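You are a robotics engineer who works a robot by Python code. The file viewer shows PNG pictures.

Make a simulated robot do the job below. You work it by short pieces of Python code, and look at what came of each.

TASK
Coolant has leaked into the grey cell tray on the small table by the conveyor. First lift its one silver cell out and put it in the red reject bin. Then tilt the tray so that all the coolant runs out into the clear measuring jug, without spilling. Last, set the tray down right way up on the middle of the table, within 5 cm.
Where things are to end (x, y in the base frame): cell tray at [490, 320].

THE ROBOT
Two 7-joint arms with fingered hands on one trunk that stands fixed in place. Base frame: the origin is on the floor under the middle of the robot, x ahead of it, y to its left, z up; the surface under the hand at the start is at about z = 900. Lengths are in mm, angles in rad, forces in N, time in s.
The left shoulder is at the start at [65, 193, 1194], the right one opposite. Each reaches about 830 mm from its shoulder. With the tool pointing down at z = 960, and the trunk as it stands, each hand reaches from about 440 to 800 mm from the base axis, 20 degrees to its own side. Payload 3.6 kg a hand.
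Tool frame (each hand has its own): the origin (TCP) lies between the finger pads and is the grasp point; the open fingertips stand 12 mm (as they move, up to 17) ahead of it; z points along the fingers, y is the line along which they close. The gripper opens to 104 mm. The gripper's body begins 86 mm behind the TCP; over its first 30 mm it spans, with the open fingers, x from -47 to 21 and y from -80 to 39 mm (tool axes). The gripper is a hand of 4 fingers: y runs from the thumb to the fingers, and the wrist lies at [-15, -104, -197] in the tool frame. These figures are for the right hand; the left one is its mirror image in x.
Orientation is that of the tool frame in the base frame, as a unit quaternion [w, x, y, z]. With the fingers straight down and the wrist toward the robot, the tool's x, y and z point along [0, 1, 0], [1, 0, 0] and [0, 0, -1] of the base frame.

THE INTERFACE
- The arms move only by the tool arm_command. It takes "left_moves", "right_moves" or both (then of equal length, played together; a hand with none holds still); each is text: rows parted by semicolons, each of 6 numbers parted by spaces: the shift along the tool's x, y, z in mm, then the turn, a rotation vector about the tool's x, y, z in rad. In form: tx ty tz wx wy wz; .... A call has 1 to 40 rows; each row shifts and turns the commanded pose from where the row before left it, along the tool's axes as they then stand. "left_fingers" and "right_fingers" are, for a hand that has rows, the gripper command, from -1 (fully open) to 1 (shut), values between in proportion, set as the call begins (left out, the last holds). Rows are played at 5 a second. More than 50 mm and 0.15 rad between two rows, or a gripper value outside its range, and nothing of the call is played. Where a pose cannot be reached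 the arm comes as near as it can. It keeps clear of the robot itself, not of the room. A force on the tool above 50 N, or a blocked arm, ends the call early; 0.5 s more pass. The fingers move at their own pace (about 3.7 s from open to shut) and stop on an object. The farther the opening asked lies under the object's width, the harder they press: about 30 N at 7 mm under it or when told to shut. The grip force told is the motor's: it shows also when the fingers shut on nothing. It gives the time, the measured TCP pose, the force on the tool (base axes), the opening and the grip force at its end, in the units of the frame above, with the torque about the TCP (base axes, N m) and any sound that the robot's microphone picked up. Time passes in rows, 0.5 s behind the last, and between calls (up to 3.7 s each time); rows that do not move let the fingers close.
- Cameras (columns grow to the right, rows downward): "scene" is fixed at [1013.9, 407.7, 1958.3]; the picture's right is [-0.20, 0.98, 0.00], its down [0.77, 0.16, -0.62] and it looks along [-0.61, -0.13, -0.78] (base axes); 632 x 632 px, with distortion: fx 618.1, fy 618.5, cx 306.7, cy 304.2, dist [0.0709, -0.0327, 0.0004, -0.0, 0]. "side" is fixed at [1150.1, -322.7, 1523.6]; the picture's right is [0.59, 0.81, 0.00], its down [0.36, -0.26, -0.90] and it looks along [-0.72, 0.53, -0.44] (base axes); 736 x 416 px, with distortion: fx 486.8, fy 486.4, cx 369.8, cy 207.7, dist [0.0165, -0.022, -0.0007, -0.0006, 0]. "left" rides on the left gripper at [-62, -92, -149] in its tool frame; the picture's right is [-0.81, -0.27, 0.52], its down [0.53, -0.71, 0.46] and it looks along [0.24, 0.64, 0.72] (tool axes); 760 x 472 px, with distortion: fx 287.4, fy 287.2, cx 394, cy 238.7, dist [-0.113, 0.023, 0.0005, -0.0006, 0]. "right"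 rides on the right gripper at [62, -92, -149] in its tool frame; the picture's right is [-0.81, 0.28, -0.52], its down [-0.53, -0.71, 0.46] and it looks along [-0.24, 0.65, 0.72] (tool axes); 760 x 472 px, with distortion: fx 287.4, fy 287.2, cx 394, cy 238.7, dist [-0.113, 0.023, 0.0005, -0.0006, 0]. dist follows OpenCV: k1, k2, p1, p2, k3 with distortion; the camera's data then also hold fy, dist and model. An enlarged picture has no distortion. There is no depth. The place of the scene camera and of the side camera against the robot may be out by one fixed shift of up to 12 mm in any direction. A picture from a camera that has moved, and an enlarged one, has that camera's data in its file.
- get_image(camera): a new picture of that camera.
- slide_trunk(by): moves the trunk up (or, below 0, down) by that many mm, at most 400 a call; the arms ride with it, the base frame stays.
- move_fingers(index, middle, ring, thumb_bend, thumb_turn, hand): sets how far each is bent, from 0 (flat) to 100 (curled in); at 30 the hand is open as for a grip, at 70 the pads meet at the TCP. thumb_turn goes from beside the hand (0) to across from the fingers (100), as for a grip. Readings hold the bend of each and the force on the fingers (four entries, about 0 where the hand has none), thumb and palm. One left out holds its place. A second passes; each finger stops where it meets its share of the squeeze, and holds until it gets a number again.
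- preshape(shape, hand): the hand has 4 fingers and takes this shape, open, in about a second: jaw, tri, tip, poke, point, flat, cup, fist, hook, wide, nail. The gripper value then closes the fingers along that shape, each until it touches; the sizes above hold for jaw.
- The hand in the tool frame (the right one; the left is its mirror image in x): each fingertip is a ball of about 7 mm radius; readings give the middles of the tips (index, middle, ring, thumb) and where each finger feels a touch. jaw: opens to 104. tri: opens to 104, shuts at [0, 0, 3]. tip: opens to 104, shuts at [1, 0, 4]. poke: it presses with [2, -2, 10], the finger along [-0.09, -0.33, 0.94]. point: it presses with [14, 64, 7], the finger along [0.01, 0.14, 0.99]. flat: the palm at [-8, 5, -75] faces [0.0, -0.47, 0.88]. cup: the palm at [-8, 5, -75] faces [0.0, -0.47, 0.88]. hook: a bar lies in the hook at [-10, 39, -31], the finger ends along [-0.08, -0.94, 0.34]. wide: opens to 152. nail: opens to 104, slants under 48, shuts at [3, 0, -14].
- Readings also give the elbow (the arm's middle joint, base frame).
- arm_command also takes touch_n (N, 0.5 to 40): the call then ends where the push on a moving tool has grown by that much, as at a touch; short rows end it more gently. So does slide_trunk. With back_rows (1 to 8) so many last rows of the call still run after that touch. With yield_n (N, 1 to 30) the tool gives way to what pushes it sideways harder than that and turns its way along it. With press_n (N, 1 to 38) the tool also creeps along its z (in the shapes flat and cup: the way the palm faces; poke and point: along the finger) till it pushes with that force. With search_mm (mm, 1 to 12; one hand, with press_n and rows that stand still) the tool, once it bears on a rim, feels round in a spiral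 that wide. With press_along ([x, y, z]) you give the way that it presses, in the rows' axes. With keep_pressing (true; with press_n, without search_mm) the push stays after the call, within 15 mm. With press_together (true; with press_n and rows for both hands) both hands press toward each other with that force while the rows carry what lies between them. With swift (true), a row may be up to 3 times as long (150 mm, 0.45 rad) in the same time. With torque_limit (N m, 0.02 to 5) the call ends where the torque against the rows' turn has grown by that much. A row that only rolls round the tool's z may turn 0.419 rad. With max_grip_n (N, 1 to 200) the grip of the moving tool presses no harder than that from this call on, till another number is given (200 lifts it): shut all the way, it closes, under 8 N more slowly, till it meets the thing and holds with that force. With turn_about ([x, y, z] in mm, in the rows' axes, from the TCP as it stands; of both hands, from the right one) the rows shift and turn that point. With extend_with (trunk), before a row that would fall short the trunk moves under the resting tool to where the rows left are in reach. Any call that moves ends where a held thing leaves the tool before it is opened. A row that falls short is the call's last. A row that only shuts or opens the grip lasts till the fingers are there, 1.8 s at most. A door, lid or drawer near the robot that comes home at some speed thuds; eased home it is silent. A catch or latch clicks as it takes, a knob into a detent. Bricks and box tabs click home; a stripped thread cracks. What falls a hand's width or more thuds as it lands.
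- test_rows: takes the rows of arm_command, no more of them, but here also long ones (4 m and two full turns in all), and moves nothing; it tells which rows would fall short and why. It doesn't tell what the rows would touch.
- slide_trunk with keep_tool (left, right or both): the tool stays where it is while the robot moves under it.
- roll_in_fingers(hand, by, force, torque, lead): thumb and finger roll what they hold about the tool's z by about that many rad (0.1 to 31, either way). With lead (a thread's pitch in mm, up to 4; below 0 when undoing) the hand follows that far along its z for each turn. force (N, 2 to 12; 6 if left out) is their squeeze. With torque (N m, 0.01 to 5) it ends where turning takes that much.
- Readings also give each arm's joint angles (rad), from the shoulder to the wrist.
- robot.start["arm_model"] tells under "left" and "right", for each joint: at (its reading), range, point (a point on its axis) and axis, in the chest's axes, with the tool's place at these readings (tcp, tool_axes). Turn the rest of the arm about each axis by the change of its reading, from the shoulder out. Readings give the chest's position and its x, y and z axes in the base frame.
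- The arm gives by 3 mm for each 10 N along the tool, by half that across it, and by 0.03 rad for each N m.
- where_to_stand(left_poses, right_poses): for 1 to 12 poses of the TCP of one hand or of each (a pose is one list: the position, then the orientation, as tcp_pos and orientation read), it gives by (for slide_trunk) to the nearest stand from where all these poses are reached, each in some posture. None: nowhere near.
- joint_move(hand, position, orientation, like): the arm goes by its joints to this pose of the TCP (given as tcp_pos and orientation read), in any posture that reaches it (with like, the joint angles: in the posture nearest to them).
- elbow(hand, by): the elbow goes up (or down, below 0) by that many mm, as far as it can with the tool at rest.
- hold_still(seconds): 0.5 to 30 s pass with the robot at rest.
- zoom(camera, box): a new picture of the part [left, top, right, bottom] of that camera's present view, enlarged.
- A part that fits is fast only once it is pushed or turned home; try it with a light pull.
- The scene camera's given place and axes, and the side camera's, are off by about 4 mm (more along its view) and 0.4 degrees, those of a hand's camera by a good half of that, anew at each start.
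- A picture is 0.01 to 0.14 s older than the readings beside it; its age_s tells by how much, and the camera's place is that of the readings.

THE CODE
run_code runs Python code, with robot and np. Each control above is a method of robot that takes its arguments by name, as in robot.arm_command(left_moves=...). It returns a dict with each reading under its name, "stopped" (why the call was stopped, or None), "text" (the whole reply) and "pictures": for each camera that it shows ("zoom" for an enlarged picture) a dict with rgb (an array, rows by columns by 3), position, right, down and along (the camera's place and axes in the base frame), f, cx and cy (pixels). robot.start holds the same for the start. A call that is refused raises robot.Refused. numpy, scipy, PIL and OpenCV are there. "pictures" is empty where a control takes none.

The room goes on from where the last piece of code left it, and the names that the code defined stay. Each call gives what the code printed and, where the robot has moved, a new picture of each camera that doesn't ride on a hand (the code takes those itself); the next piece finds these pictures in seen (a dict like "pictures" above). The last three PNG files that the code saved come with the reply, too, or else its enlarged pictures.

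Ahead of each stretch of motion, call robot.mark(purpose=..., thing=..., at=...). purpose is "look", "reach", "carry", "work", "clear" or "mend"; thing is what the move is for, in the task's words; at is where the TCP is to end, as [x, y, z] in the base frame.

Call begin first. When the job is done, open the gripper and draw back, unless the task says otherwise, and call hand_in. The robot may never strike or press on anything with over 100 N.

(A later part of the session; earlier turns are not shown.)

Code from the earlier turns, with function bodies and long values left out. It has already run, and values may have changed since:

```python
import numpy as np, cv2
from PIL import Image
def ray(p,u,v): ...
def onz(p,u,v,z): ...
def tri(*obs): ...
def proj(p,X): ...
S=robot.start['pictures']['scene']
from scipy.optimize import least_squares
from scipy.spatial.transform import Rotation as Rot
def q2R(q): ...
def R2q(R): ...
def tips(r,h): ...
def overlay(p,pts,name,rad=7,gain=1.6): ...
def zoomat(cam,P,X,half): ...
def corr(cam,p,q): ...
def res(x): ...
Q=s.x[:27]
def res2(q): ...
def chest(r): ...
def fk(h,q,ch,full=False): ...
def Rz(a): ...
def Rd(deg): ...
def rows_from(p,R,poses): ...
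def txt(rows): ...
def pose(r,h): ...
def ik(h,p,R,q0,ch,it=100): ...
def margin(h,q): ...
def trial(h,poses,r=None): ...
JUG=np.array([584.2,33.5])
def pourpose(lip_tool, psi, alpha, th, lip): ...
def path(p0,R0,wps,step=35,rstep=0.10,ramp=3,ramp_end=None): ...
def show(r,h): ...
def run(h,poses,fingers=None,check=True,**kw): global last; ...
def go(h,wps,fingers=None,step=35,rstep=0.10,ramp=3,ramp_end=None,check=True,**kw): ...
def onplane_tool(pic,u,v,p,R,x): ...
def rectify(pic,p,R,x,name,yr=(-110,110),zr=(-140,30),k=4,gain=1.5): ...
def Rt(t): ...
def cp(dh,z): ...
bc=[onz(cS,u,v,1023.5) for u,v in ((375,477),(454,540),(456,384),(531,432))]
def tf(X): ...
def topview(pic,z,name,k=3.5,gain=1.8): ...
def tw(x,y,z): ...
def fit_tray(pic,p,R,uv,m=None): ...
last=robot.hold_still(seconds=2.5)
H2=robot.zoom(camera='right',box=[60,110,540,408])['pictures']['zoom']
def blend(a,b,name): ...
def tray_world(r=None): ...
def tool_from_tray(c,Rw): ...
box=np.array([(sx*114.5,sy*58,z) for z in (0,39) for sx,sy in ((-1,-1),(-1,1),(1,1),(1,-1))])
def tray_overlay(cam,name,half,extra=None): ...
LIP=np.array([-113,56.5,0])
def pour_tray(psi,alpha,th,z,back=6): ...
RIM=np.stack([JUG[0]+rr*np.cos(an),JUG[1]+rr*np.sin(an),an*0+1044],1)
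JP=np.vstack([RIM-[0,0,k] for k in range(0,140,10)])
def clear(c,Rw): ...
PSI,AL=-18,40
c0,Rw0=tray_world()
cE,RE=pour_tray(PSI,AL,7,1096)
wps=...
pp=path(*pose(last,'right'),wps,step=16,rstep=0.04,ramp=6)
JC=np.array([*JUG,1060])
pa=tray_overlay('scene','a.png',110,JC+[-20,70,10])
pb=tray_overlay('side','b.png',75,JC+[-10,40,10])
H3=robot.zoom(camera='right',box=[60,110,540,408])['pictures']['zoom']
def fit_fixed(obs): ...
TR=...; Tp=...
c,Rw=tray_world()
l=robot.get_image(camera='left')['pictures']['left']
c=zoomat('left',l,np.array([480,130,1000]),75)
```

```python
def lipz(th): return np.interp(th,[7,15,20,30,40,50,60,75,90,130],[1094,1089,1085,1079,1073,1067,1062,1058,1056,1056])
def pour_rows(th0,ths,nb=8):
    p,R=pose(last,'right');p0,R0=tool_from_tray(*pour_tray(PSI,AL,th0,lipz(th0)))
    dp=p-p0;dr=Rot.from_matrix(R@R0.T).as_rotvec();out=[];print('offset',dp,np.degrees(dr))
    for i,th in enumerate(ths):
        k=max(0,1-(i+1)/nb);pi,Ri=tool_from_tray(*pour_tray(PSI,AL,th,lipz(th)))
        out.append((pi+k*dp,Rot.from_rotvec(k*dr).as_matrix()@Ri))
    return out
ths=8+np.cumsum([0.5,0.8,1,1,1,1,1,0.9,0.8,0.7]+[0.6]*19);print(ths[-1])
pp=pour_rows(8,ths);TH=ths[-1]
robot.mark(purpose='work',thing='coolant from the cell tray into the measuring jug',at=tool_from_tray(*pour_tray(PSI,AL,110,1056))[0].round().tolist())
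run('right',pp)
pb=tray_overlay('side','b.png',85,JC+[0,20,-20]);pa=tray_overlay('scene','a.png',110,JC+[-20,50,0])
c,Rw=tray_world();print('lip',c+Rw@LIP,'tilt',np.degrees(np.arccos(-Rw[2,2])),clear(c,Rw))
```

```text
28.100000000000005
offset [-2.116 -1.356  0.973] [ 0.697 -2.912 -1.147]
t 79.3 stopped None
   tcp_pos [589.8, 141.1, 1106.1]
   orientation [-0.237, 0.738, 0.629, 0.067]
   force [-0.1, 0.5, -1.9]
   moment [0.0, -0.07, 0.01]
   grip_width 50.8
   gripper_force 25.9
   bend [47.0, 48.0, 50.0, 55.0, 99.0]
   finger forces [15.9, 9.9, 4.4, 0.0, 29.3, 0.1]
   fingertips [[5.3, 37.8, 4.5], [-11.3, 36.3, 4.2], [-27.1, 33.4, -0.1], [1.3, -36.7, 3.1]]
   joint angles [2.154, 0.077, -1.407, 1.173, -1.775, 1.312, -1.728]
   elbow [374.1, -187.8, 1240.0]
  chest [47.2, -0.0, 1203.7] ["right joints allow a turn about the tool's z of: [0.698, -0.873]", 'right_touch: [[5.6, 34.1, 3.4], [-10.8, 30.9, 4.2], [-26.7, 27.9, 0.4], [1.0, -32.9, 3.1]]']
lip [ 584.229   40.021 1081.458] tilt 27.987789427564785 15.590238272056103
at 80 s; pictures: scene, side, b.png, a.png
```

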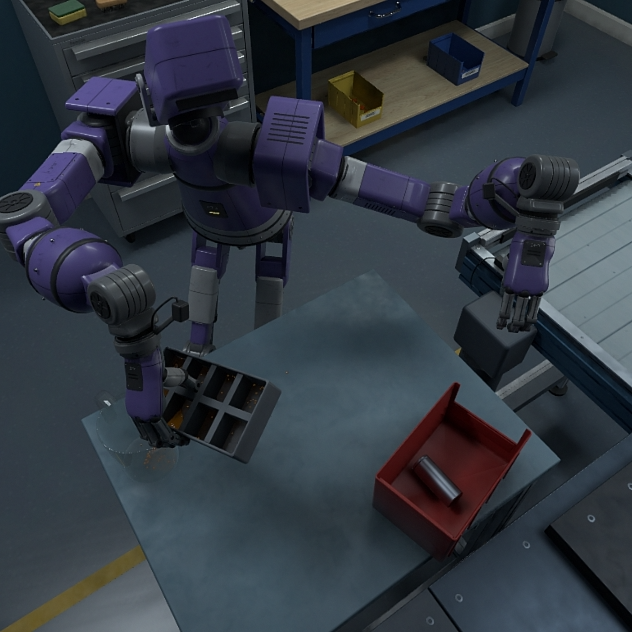

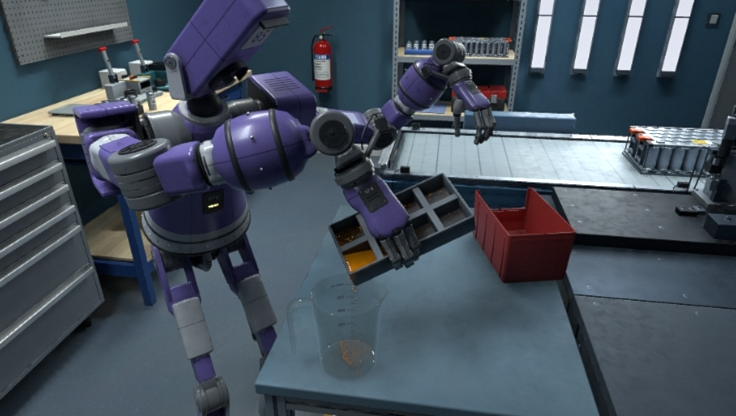

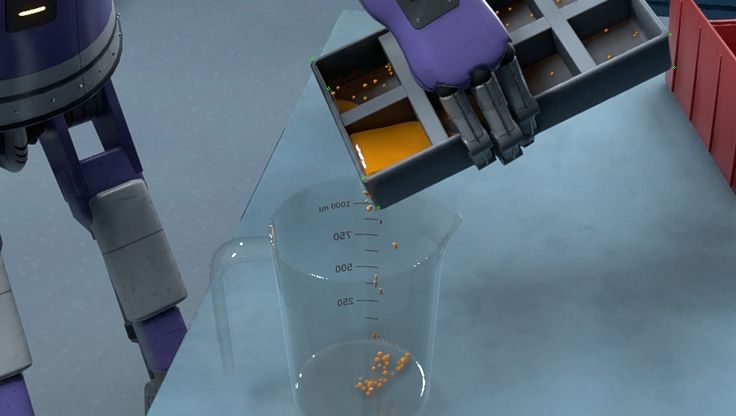

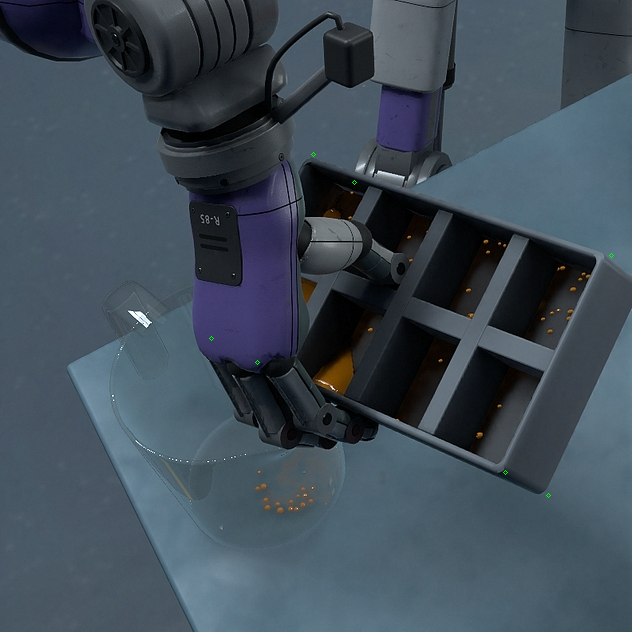

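```python
ths=TH+np.cumsum(np.concatenate([np.full(14,0.6),np.linspace(0.6,1.4,24)]));print(ths[-1])
pp=pour_rows(TH,ths);TH=ths[-1]
run('right',pp)
pb=tray_overlay('side','b.png',100,JC+[0,20,-10]);pa=tray_overlay('scene','a.png',110,JC+[-20,50,0])
c,Rw=tray_world();print('lip',c+Rw@LIP,'tilt',np.degrees(np.arccos(-Rw[2,2])),clear(c,Rw))
H4=robot.zoom(camera='right',box=[60,110,540,408])['pictures']['zoom'];blend(H3,H4,'c.png')
```

```text
60.5
offset [2.349 1.053 0.914] [-0.217  0.232  0.016]
t 91.9 stopped None
   tcp_pos [597.0, 113.4, 1132.8]
   orientation [-0.484, 0.653, 0.562, 0.155]
   force [-0.7, 0.1, -2.0]
   moment [-0.02, -0.06, 0.04]
   grip_width 51.2
   gripper_force 26.5
   bend [47.0, 48.0, 50.0, 55.0, 99.0]
   finger forces [15.2, 10.3, 4.0, 0.0, 28.6, 0.1]
   fingertips [[6.1, 38.1, 3.8], [-12.1, 36.1, 4.2], [-28.0, 34.4, -0.3], [1.3, -36.7, 3.1]]
   joint angles [1.927, 0.295, -1.154, 1.237, -1.517, 1.101, -1.826]
   elbow [370.9, -258.2, 1178.1]
  chest [47.2, -0.2, 1203.7] ["right joints allow a turn about the tool's z of: [0.873, -0.873]", 'right_touch: [[6.9, 34.2, 4.1], [-11.9, 30.9, 3.4], [-26.2, 29.8, 0.3], [0.5, -32.6, 2.5]]']
lip [ 581.408   38.314 1062.272] tilt 60.58522952896236 14.537832724415118
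at 93 s; pictures: scene, side, b.png, a.png, c.png
```

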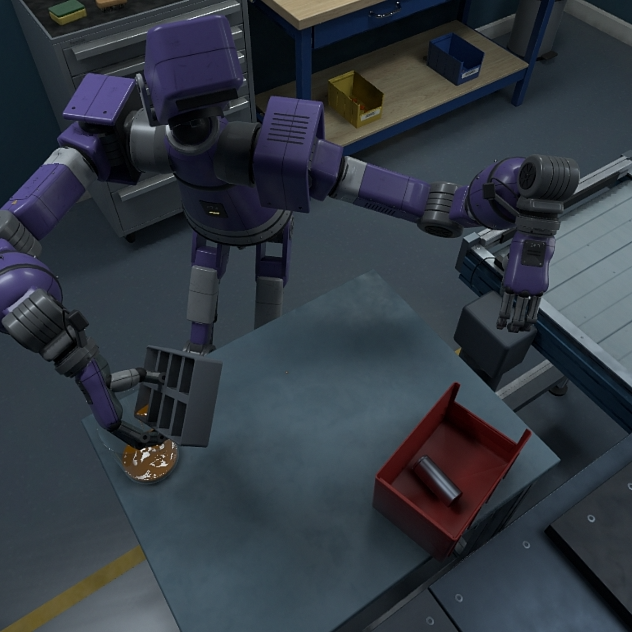

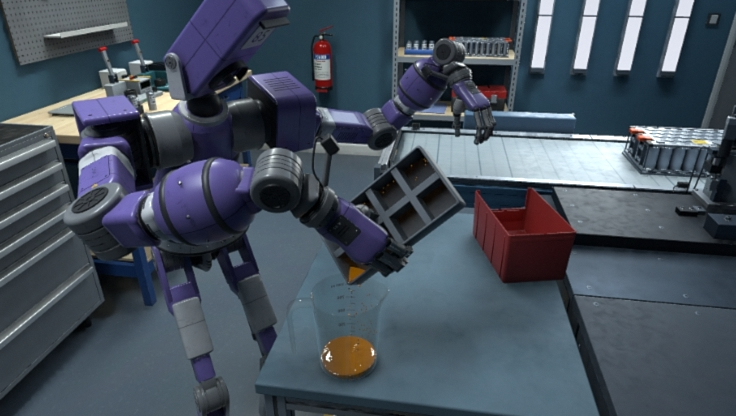

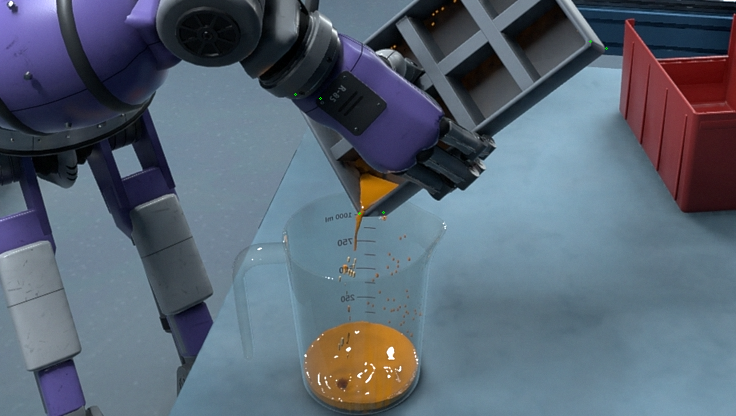

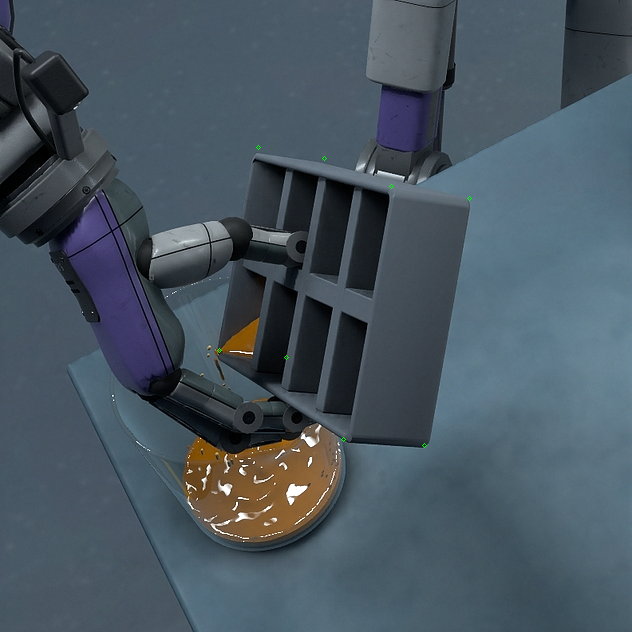

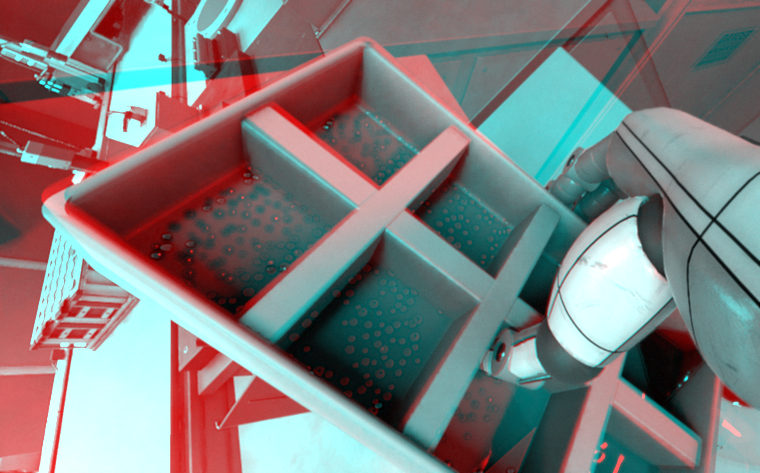

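```python
def backof(th): return np.interp(th,[60,68,85,110],[6,-8,-10,-6])
def pour_rows(th0,ths,nb=8):
    f=lambda th:tool_from_tray(*pour_tray(PSI,AL,th,lipz(th),backof(th)))
    p,R=pose(last,'right');p0,R0=f(th0)
    dp=p-p0;dr=Rot.from_matrix(R@R0.T).as_rotvec();out=[];print('offset',dp,np.degrees(dr))
    for i,th in enumerate(ths):
        k=max(0,1-(i+1)/nb);pi,Ri=f(th)
        out.append((pi+k*dp,Rot.from_rotvec(k*dr).as_matrix()@Ri))
    return out
ths=np.linspace(TH,84,17)[1:]
pp=pour_rows(TH,ths);TH=ths[-1];print([round(clear(p+R@Tp,R@TR)) for p,R in pp])
run('right',pp)
pb=tray_overlay('side','b.png',110,JC+[0,10,10]);pa=tray_overlay('scene','a.png',100,JC+[-10,30,-20])
c,Rw=tray_world();print('lip',c+Rw@LIP,'tilt',np.degrees(np.arccos(-Rw[2,2])),clear(c,Rw))
H5=robot.zoom(camera='right',box=[40,110,620,470])['pictures']['zoom'];Image.fromarray(np.clip(H5['rgb']*1.7,0,255).astype(np.uint8)).save('c.png')
```

```text
offset [-1.146 -0.175  0.72 ] [ 0.189 -0.242 -0.018]
[17, 19, 21, 23, 25, 25, 26, 27, 27, 28, 29, 30, 30, 31, 32, 32]
t 100.0 stopped None
   tcp_pos [615.6, 67.4, 1146.2]
   orientation [0.642, -0.56, -0.483, -0.204]
   force [0.4, 0.3, -2.5]
   moment [0.0, 0.0, 0.02]
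   grip_width 50.9
   gripper_force 26.2
   bend [47.0, 48.0, 50.0, 55.0, 99.0]
   finger forces [16.1, 9.9, 3.8, 0.0, 28.5, 0.0]
   fingertips [[6.1, 38.1, 3.8], [-12.0, 34.8, 3.8], [-27.3, 32.8, 0.3], [1.8, -36.7, 3.3]]
   joint angles [1.731, 0.354, -0.927, 1.121, -1.227, 1.068, -2.047]
   elbow [357.8, -280.4, 1123.2]
  chest [47.2, -0.2, 1203.7] ["right joints allow a turn about the tool's z of: [0.698, -0.698]", 'right_touch: [[6.4, 34.5, 3.7], [-11.3, 31.2, 3.6], [-26.9, 29.7, 0.3], [1.1, -32.8, 2.4]]']
lip [ 586.987   23.02  1056.384] tilt 84.16935723390179 32.38965981159917
at 101 s; pictures: scene, side, b.png, a.png, c.png
```

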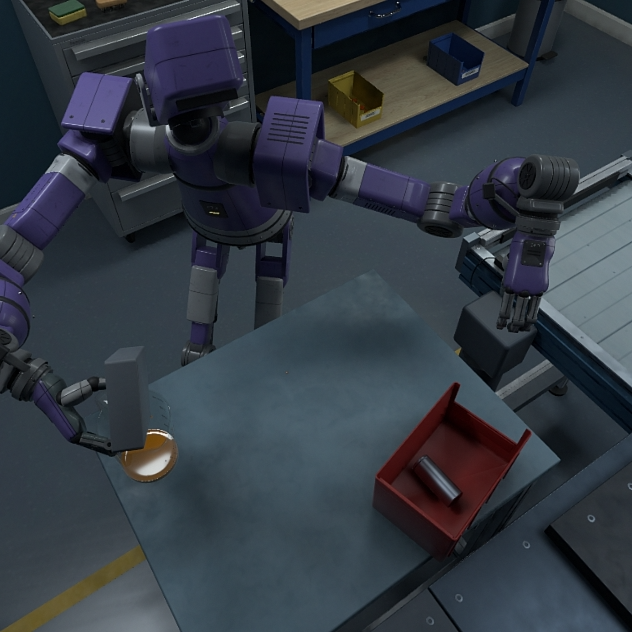

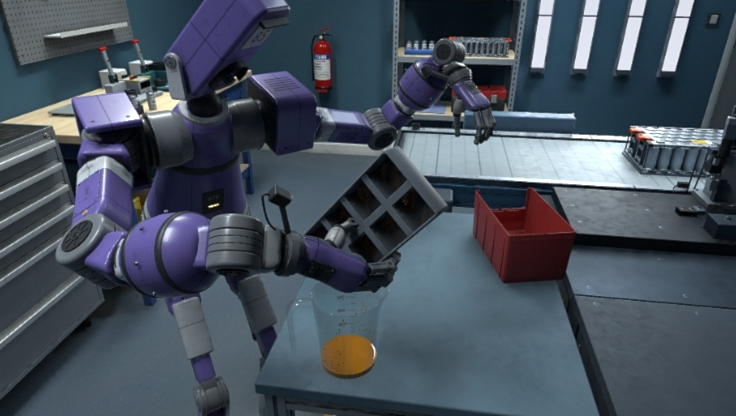

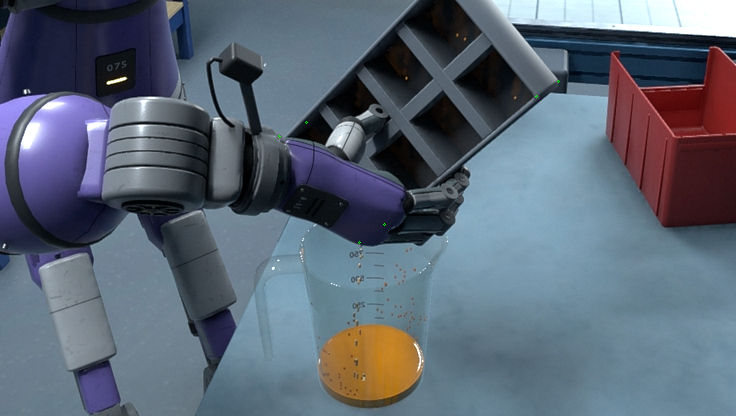

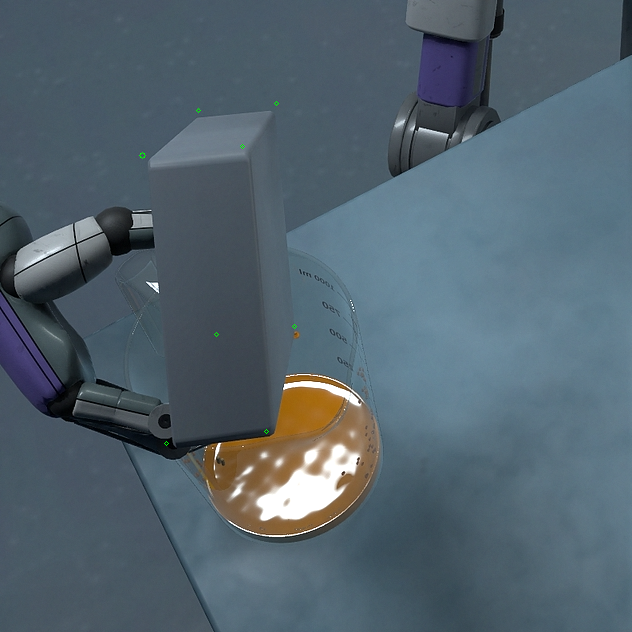

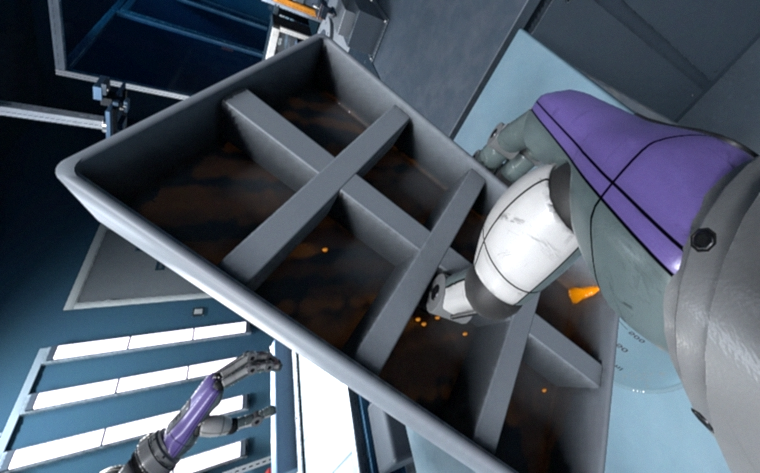

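```python
ths=np.linspace(TH,108,15)[1:]
pp=pour_rows(TH,ths);TH=ths[-1]
hp=np.array([(-38,58,-38),(-38,50,-10),(-47,39,-86),(-47,-80,-110),(-45,0,-75),(-55,-60,-197)])
print([round(np.min(np.linalg.norm((hp@R.T+p)[:,None]-RIM[None],axis=2))) for p,R in pp],(hp@pp[-1][1].T+pp[-1][0]).round())
run('right',pp+[pp[-1]]*8)
pb=tray_overlay('side','b.png',110,JC+[0,10,10]);pa=tray_overlay('scene','a.png',100,JC+[-10,30,-20])
c,Rw=tray_world();print('lip',c+Rw@LIP,'tilt',np.degrees(np.arccos(-Rw[2,2])),clear(c,Rw))
H5=robot.zoom(camera='right',box=[40,110,620,470])['pictures']['zoom'];Image.fromarray(np.clip(H5['rgb']*1.7,0,255).astype(np.uint8)).save('c.png')
```

```text
offset [-0.641 -1.388 -0.468] [0.086 0.238 0.129]
[45, 45, 45, 45, 44, 44, 44, 43, 43, 42, 42, 41, 41, 40] [[ 664.   33. 1079.]
 [ 648.   53. 1092.]
 [ 663.  -18. 1066.]
 [ 585.  -97. 1117.]
 [ 631.  -28. 1090.]
 [ 627. -163. 1073.]]
t 109.7 stopped None
   tcp_pos [631.1, 37.8, 1151.0]
   orientation [0.771, -0.443, -0.383, -0.251]
   force [-0.4, -0.3, -1.6]
   moment [0.05, -0.01, -0.01]
   grip_width 51.0
   gripper_force 25.9
   bend [47.0, 48.0, 50.0, 55.0, 99.0]
   finger forces [16.5, 10.8, 3.7, 0.0, 29.7, 0.1]
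   fingertips [[5.9, 36.8, 4.4], [-11.0, 34.9, 3.5], [-28.1, 33.9, -0.8], [1.8, -36.7, 3.3]]
   joint angles [1.56, 0.3, -0.714, 0.967, -0.969, 1.093, -2.22]
   elbow [346.1, -267.4, 1077.9]
  chest [47.2, -0.1, 1203.7] ["right joints allow a turn about the tool's z of: [0.524, -0.698]", 'right_touch: [[6.4, 34.0, 3.8], [-10.7, 31.3, 4.7], [-26.3, 29.1, 0.0], [1.0, -33.2, 2.7]]']
lip [ 587.945   29.506 1056.533] tilt 107.836463881667 34.72521444190842
at 110 s; pictures: scene, side, b.png, a.png, c.png
```

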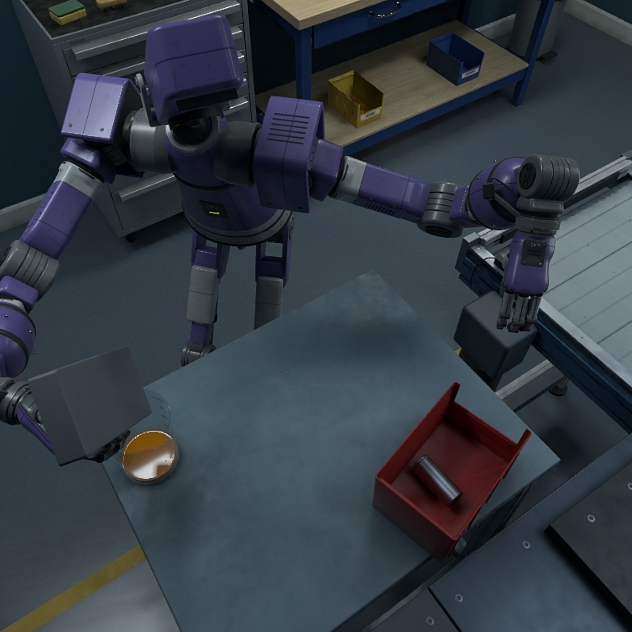

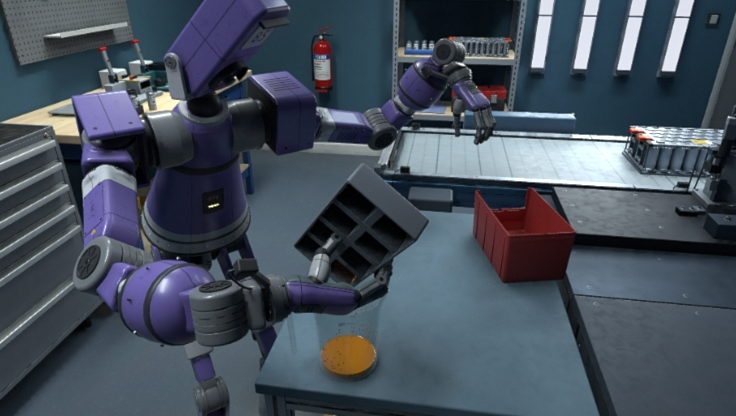

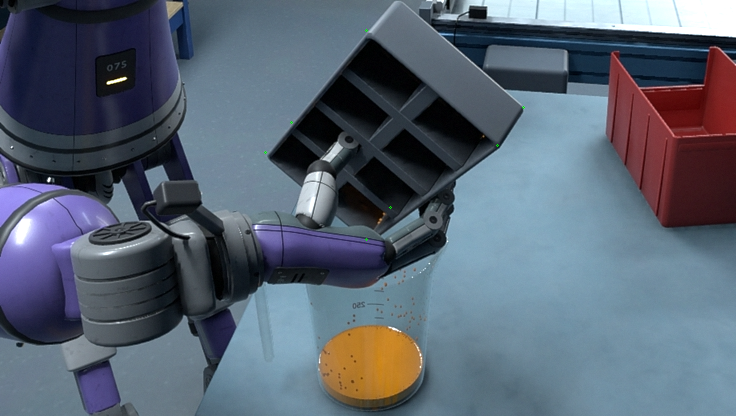

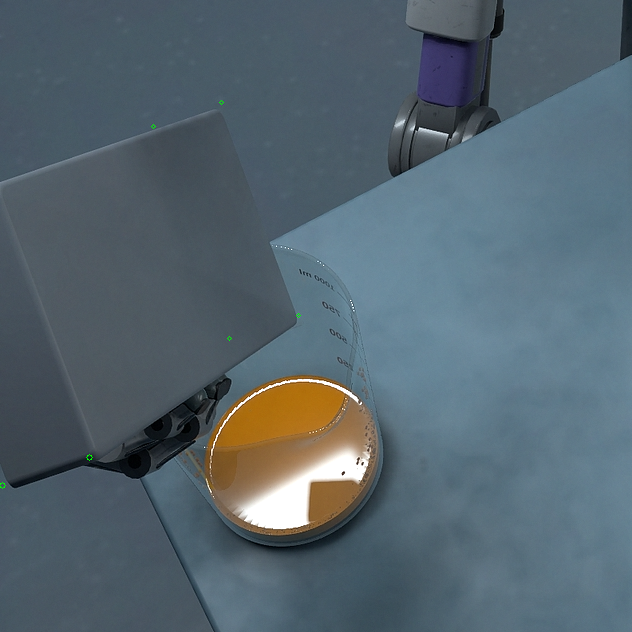

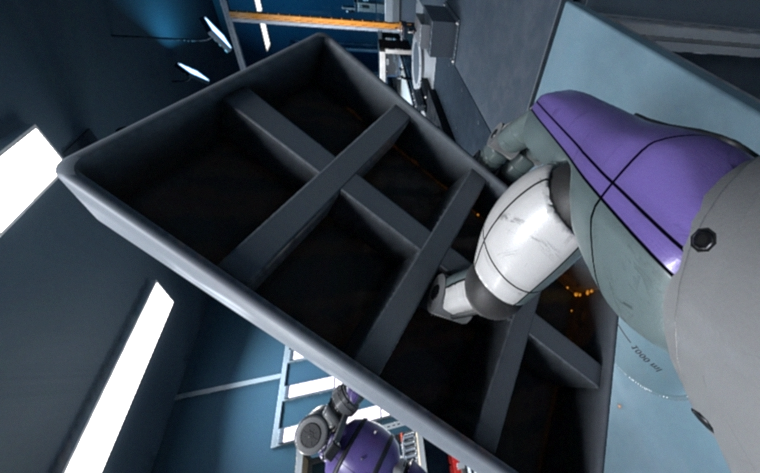

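```python
last=robot.hold_still(seconds=1.0)
a=robot.zoom(camera='right',box=[430,300,570,430])['pictures']['zoom'];Image.fromarray(np.clip(a['rgb']*1.9,0,255).astype(np.uint8)).save('a.png')
b=robot.zoom(camera='side',box=[300,235,410,310])['pictures']['zoom'];Image.fromarray(np.clip(b['rgb']*1.9,0,255).astype(np.uint8)).save('b.png')
drop=onz(corr('scene',S,Q),286.5,372.8,900);print(drop,proj(corr('right',H5,Q),drop),onz(corr('right',H5,Q),620,407,900))
```

```text
[359.533 235.651 900.   ] [[621.691 402.938]] [351.862 239.817 900.   ]
at 111 s; pictures: scene, side, a.png, b.png
```

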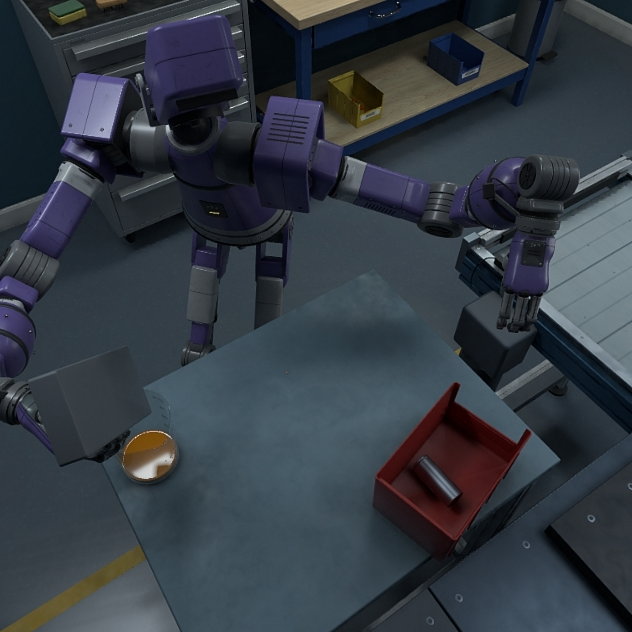

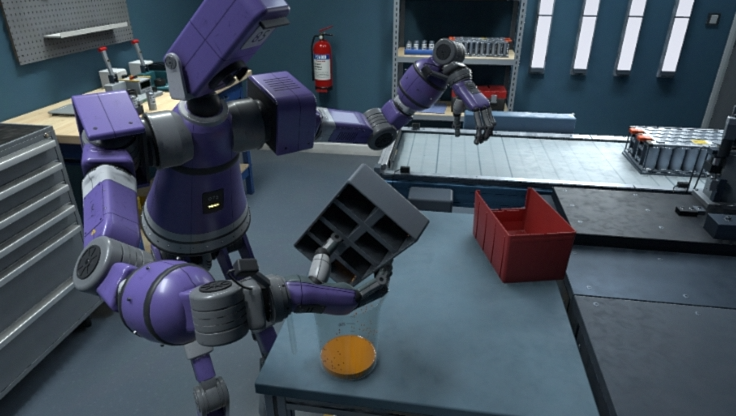

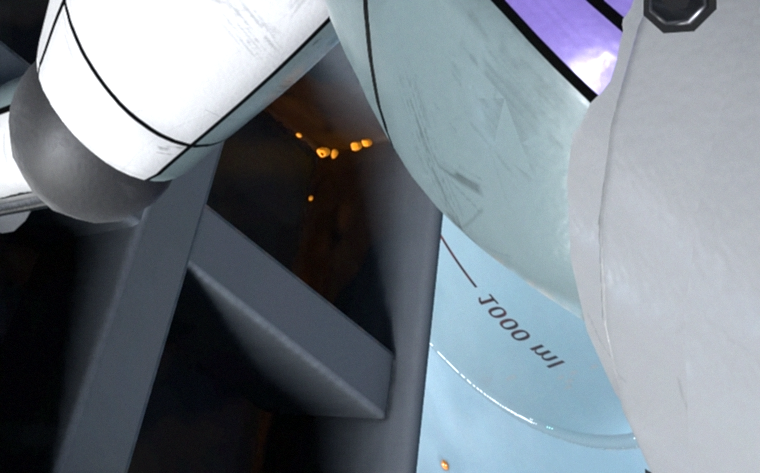

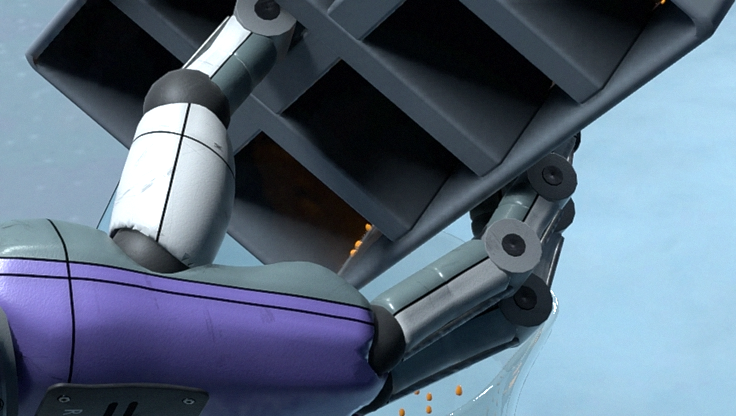

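```python
ths=np.linspace(TH,121,8)[1:]
pp=pour_rows(TH,ths,nb=5)
print([round(np.min(np.linalg.norm((hp@R.T+p)[:,None]-JP[None],axis=2))) for p,R in pp],(hp@pp[-1][1].T+pp[-1][0]).round(),[round(clear(p+R@Tp,R@TR)) for p,R in pp])
run('right',pp+[pp[-1]]*12);TH=ths[-1]
a=robot.zoom(camera='right',box=[430,300,570,430])['pictures']['zoom'];Image.fromarray(np.clip(a['rgb']*1.9,0,255).astype(np.uint8)).save('a.png')
b=robot.zoom(camera='side',box=[230,160,480,390])['pictures']['zoom'];Image.fromarray(np.clip(b['rgb']*1.9,0,255).astype(np.uint8)).save('b.png')
H5=robot.zoom(camera='right',box=[40,110,620,470])['pictures']['zoom'];Image.fromarray(np.clip(H5['rgb']*2.0,0,255).astype(np.uint8)).save('c.png')
```

```text
offset [1.409 2.152 0.456] [-0.202  0.063 -0.195]
[39, 38, 37, 36, 36, 35, 34] [[ 665.   29. 1073.]
 [ 650.   46. 1091.]
 [ 663.  -18. 1050.]
 [ 589. -106. 1089.]
 [ 633.  -33. 1074.]
 [ 627. -161. 1029.]] [36, 37, 38, 39, 41, 41, 40]
t 114.8 stopped None
   tcp_pos [637.3, 15.9, 1146.8]
   orientation [0.828, -0.368, -0.323, -0.272]
   force [-0.6, 0.6, -2.8]
   moment [0.04, 0.0, -0.02]
   grip_width 51.0
   gripper_force 25.5
   bend [47.0, 48.0, 50.0, 55.0, 99.0]
   finger forces [15.2, 10.8, 4.3, 0.1, 29.4, 0.1]
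   fingertips [[5.1, 37.7, 4.2], [-11.9, 36.4, 4.2], [-28.3, 34.1, 0.0], [1.5, -36.3, 2.6]]
   joint angles [1.473, 0.255, -0.599, 0.874, -0.834, 1.14, -2.302]
   elbow [336.4, -256.6, 1053.8]
  chest [47.2, -0.1, 1203.7] ["right joints allow a turn about the tool's z of: [0.524, -0.698]", 'right_touch: [[6.0, 33.6, 4.9], [-10.8, 31.1, 3.8], [-26.9, 29.6, -0.1], [-0.5, -33.0, 2.6]]']
at 115 s; pictures: scene, side, a.png, b.png, c.png
```

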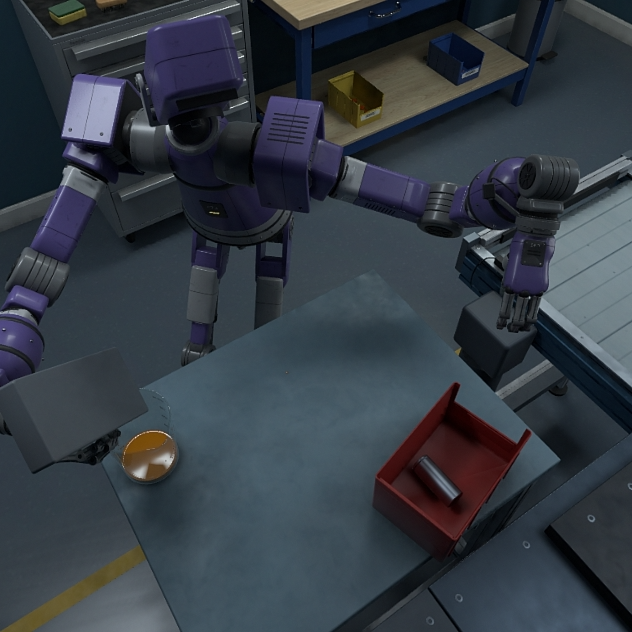

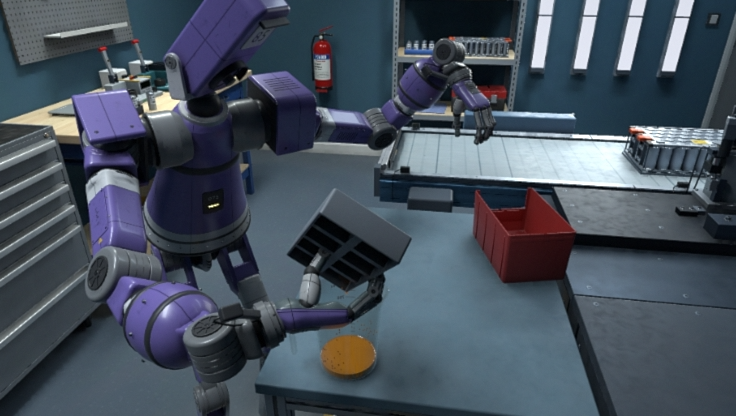

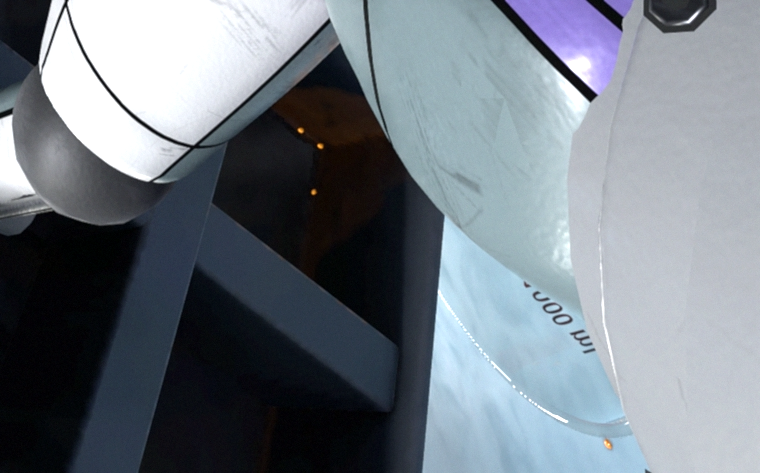

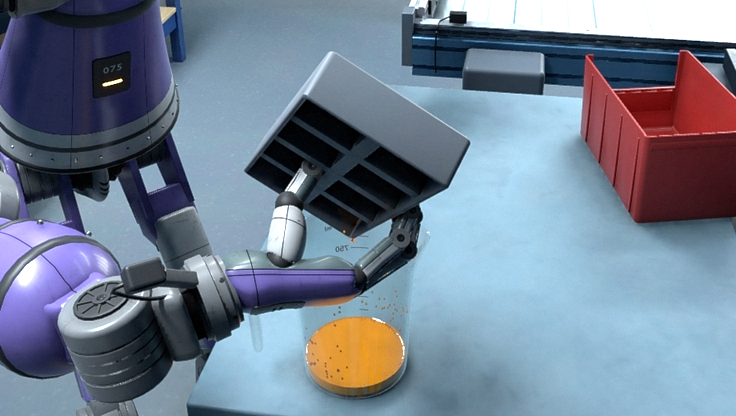

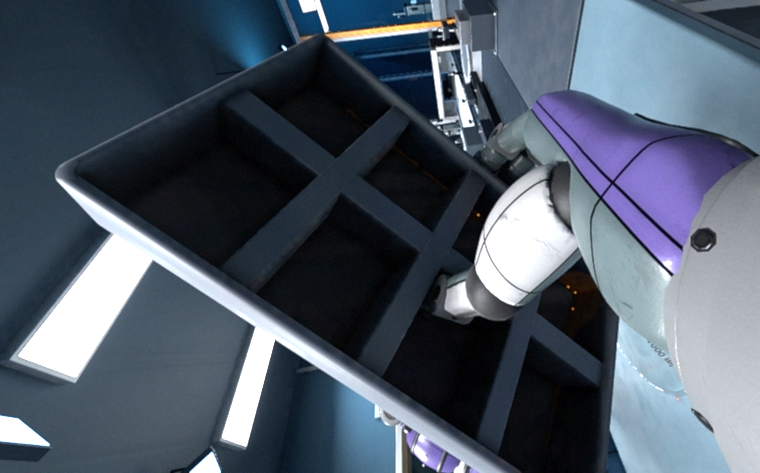

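```python
b=robot.zoom(camera='side',box=[285,280,405,350])['pictures']['zoom'];Image.fromarray(np.clip(b['rgb']*1.6,0,255).astype(np.uint8)).save('b.png')
def poses_back(cxy,yaw):
    out=[]
    ths=TH-np.cumsum([1.5,3,4.5]+[6]*14)
    for th in ths:
        out.append(tool_from_tray(*pour_tray(PSI+np.interp(th,[20,80],[22,0]),AL,th,lipz(th)+np.interp(th,[20,100,121],[22,12,0]),np.interp(th,[20,60,121],[6,-6,-6]))))
    p,R=out[-1]
    wps=[tool_from_tray(np.array([492,235,1098.]),pour_tray(20,AL,6,0)[1]),tool_from_tray(np.array([cxy[0],cxy[1]-12,1030.]),Rd(yaw-2)),tool_from_tray(np.array([*cxy,950.]),Rd(yaw))]
    return out+path(p,R,wps,step=22,rstep=0.10,ramp=0,ramp_end=3)
for cxy,yaw in (((490,320),37),((490,315),38),((490,310),38),((490,305),38)):
    pp=poses_back(cxy,yaw);pe,Re=tool_from_tray(np.array([*cxy,936.]),Rd(yaw))
    print(cxy,yaw,len(pp),pe,trial('right',pp+[(pe,Re),(pe+[0,0,50],Re)],last)[:140])
print([round(clear(p+R@Tp,R@TR)) for p,R in pp])
nb=np.array([0.508,0.861,0]);print([round(nb@bc[0]-((box@(R@TR).T+p+R@Tp)@nb).max()) for p,R in pp])
print(np.abs(rows_from(*pose(last,'right'),pp)).max(0))
```

```text
(490, 320) 37 33 [522.584 326.409 914.963] right hand would fall short: row 27, 28, 29, 34 (row 27: the arm would meet the robot's body; short by 18.0 mm and 0.035 rad; no clear postu
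(490, 315) 38 33 [522.467 321.976 914.963] right hand would fall short: row 27, 28, 29, 32 (row 27: joint 2 at its end (1 is at the shoulder); short by 8.0 mm and 0.017 rad; no clear 
(490, 310) 38 32 [522.467 316.976 914.963] right hand would fall short: row 27, 28, 29, 32 (row 27: joint 2 at its end (1 is at the shoulder); short by 10.0 mm and 0.017 rad; no clear
(490, 305) 38 32 [522.467 311.976 914.963] right hand would fall short: row 28, 29, 31 (row 28: joint 2 at its end (1 is at the shoulder); short by 7.0 mm and 0.0 rad; no clear postur
[41, 42, 41, 40, 39, 36, 35, 34, 33, 34, 34, 34, 33, 33, 33, 34, 34, 28, 22, 20, 30, 44, 58, 71, 81, 88, 92, 96, 99, 100, 101, 101]
[269, 264, 255, 244, 233, 221, 210, 200, 189, 179, 171, 164, 159, 156, 154, 154, 156, 146, 137, 128, 119, 111, 102, 93, 85, 80, 76, 73, 71, 70, 69, 69]
[16.423 10.777 21.089  0.054  0.109  0.079]
at 115 s; pictures: scene, side, b.png
```

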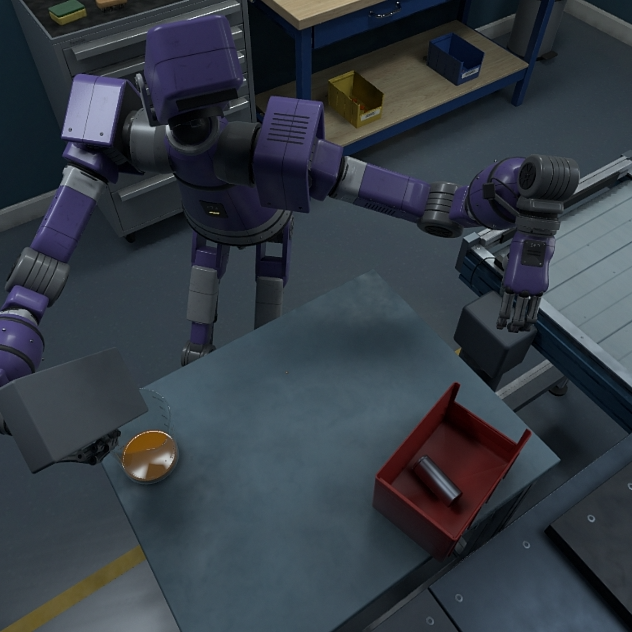

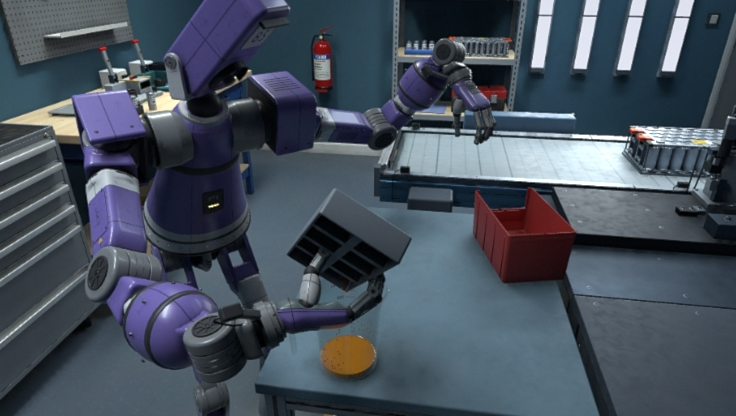

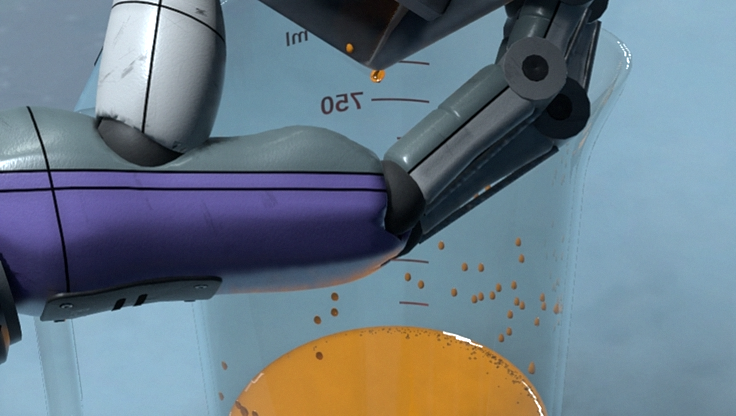

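```python
def poses_back(cxy,yaw):
    out=[]
    ths=TH-np.cumsum([1.5,3,4.5]+[6]*14)
    for th in ths:
        out.append(tool_from_tray(*pour_tray(PSI+np.interp(th,[20,80],[22,0]),AL,th,lipz(th)+np.interp(th,[20,100,121],[22,12,0]),np.interp(th,[20,60,121],[6,-6,-6]))))
    p,R=out[-1]
    wps=[tool_from_tray(np.array([480,218,1096.]),pour_tray(24,AL,6,0)[1]),tool_from_tray(np.array([cxy[0]-8,cxy[1]-32,1015.]),Rd(yaw-1)),tool_from_tray(np.array([*cxy,948.]),Rd(yaw))]
    return out+path(p,R,wps,step=22,rstep=0.10,ramp=0,ramp_end=3)
for cxy,yaw in (((490,320),40),((488,315),40),((486,310),40),((484,305),40),((484,300),40),((480,295),40)):
    pp=poses_back(cxy,yaw);pe,Re=tool_from_tray(np.array([*cxy,934.]),Rd(yaw))
    print(cxy,yaw,len(pp),pe,min(round(clear(p+R@Tp,R@TR)) for p,R in pp),trial('right',pp+[(pe,Re),(pe+[0,0,45],Re)],last)[:140])
```

```text
(490, 320) 40 33 [522.204 328.105 912.963] 17 right hand would fall short: row 30, 31, 32, 33 (row 30: joint 2 at its end (1 is at the shoulder); short by 19.0 mm and 0.0 rad; no clear p
(488, 315) 40 33 [520.204 323.105 912.963] 17 right hand would fall short: row 30, 31, 32, 33, 34 (row 30: joint 2 at its end (1 is at the shoulder); short by 8.0 mm and 0.0 rad; no clea
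(486, 310) 40 33 [518.204 318.105 912.963] 18 right hand would fall short: row 31, 32, 33, 34 (row 31: joint 2 at its end (1 is at the shoulder); short by 11.0 mm and 0.0 rad; no clear p
(484, 305) 40 32 [516.204 313.105 912.963] 18 right hand would fall short: row 31, 32 (row 31: joint 2 at its end (1 is at the shoulder); short by 10.0 mm and 0.0 rad; no clear posture r
(484, 300) 40 32 [516.204 308.105 912.963] 18 right hand would fall short: row 32 (row 32: joint 2 at its end (1 is at the shoulder); short by 4.0 mm and 0.0 rad; another posture of the 
(480, 295) 40 32 [512.204 303.105 912.963] 18 every row is in reach
at 115 s; pictures: scene, side
```

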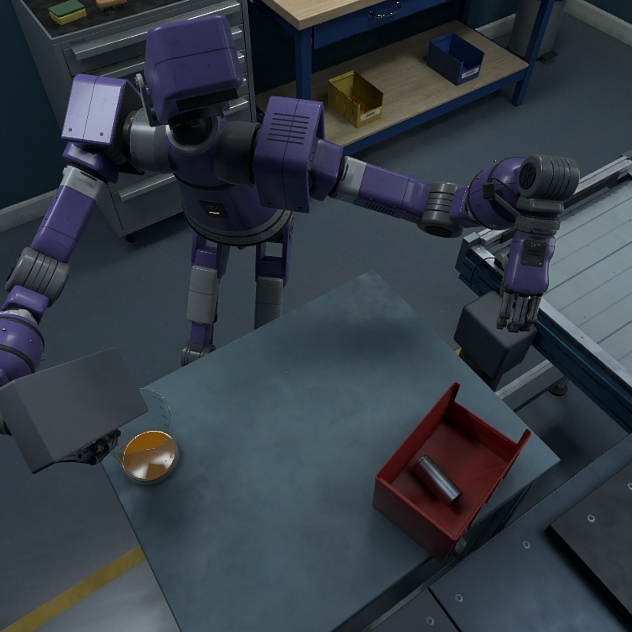

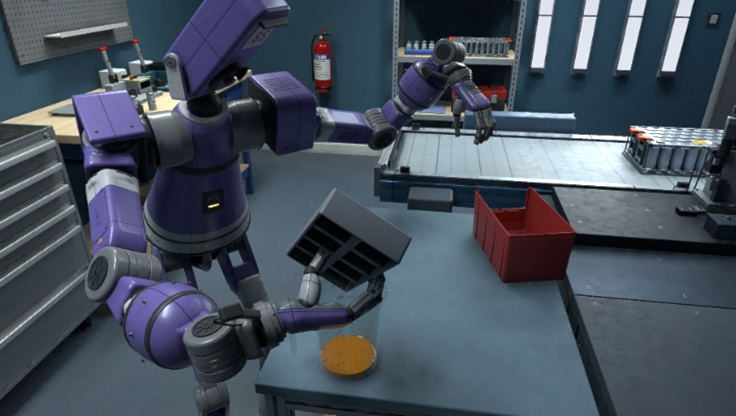

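```python
for cxy,yaw in (((490,297),41),((486,299),41),((478,302),41),((474,306),41),((480,305),41),((484,303),45),((486,308),45),((488,312),50)):
    pp=poses_back(cxy,yaw);pe,Re=tool_from_tray(np.array([*cxy,934.]),Rd(yaw))
    print(cxy,yaw,round(np.hypot(cxy[0]-490,cxy[1]-320)),trial('right',pp+[(pe,Re),(pe+[0,0,45],Re)],last)[:140])
```

```text
(490, 297) 41 23 right hand would fall short: row 32 (row 32: joint 2 at its end (1 is at the shoulder); short by 5.0 mm and 0.0 rad; the last pose is in rea
(486, 299) 41 21 right hand would fall short: row 32 (row 32: joint 2 at its end (1 is at the shoulder); short by 5.0 mm and 0.0 rad; the last pose is in rea
(478, 302) 41 22 right hand would fall short: row 32 (row 32: joint 2 at its end (1 is at the shoulder); short by 4.0 mm and 0.0 rad; another posture of the 
(474, 306) 41 21 right hand would fall short: row 33, 34 (row 33: joint 2 at its end (1 is at the shoulder); short by 4.0 mm and 0.0 rad; the last pose is in
(480, 305) 41 18 right hand would fall short: row 32, 33, 34 (row 32: joint 2 at its end (1 is at the shoulder); short by 7.0 mm and 0.0 rad; the last pose i
(484, 303) 45 18 right hand would fall short: row 32, 33, 34 (row 32: joint 2 at its end (1 is at the shoulder); short by 8.0 mm and 0.0 rad; no clear postur
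(486, 308) 45 13 right hand would fall short: row 31, 32, 33, 34 (row 31: joint 2 at its end (1 is at the shoulder); short by 10.0 mm and 0.0 rad; no clear p
(488, 312) 50 8 right hand would fall short: row 30, 31, 32, 33, 34 (row 30: joint 2 at its end (1 is at the shoulder); short by 8.0 mm and 0.0 rad; no clea
at 115 s; pictures: scene, side
```

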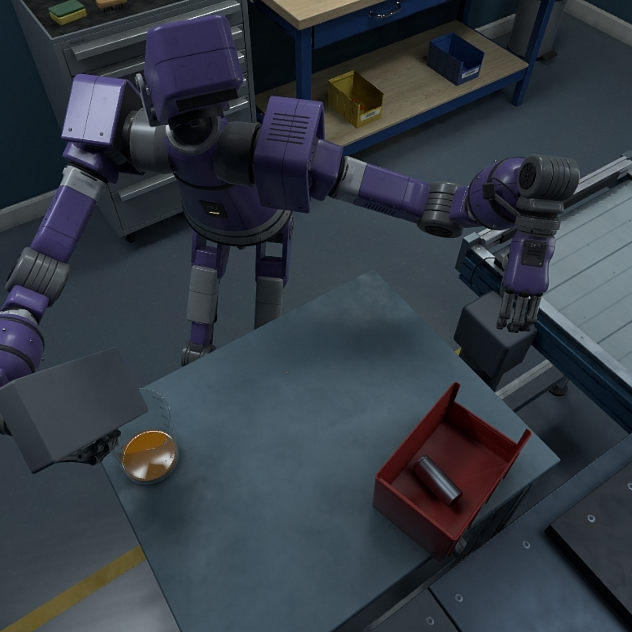

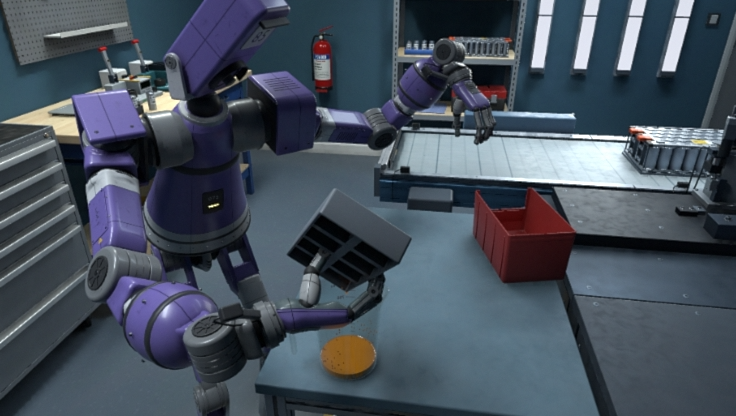

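```python
pp=poses_back((480,295),40)
pe,Re=tool_from_tray(np.array([480,297,936.]),Rd(40))
robot.mark(purpose='carry',thing='grey cell tray',at=pe.round().tolist())
run('right',pp)
pa=tray_overlay('scene','a.png',85);pb=tray_overlay('side','b.png',55)
c,Rw=tray_world();print(c,Rw)
H6=robot.zoom(camera='right',box=[40,110,620,470])['pictures']['zoom'];Image.fromarray(np.clip(H6['rgb']*1.7,0,255).astype(np.uint8)).save('c.png')
```

```text
t 121.5 stopped None
   tcp_pos [509.6, 302.7, 925.4]
   orientation [-0.003, 0.351, 0.936, -0.008]
   force [0.4, 1.0, -2.1]
   moment [-0.02, -0.07, 0.0]
   grip_width 51.2
   gripper_force 25.3
   bend [47.0, 48.0, 50.0, 55.0, 99.0]
   finger forces [14.9, 9.6, 4.2, 0.0, 28.8, 0.1]
   fingertips [[5.1, 37.7, 4.2], [-12.3, 35.6, 3.8], [-27.7, 32.6, 0.7], [1.1, -36.2, 3.0]]
   joint angles [1.906, -0.391, -1.669, 0.864, -1.925, 0.894, -2.611]
   elbow [340.1, -47.3, 1156.9]
  chest [47.7, 1.1, 1201.0] ["right joints allow a turn about the tool's z of: [0.0, -0.175]", 'right_touch: [[6.6, 33.8, 3.3], [-11.1, 30.7, 4.5], [-27.3, 28.8, 0.1], [0.4, -33.1, 3.5]]']
[477.422 294.426 946.41 ] [[-0.645  0.764  0.   ]
 [ 0.764  0.645  0.003]
 [ 0.002  0.002 -1.   ]]
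at 122 s; pictures: scene, side, a.png, b.png, c.png
```

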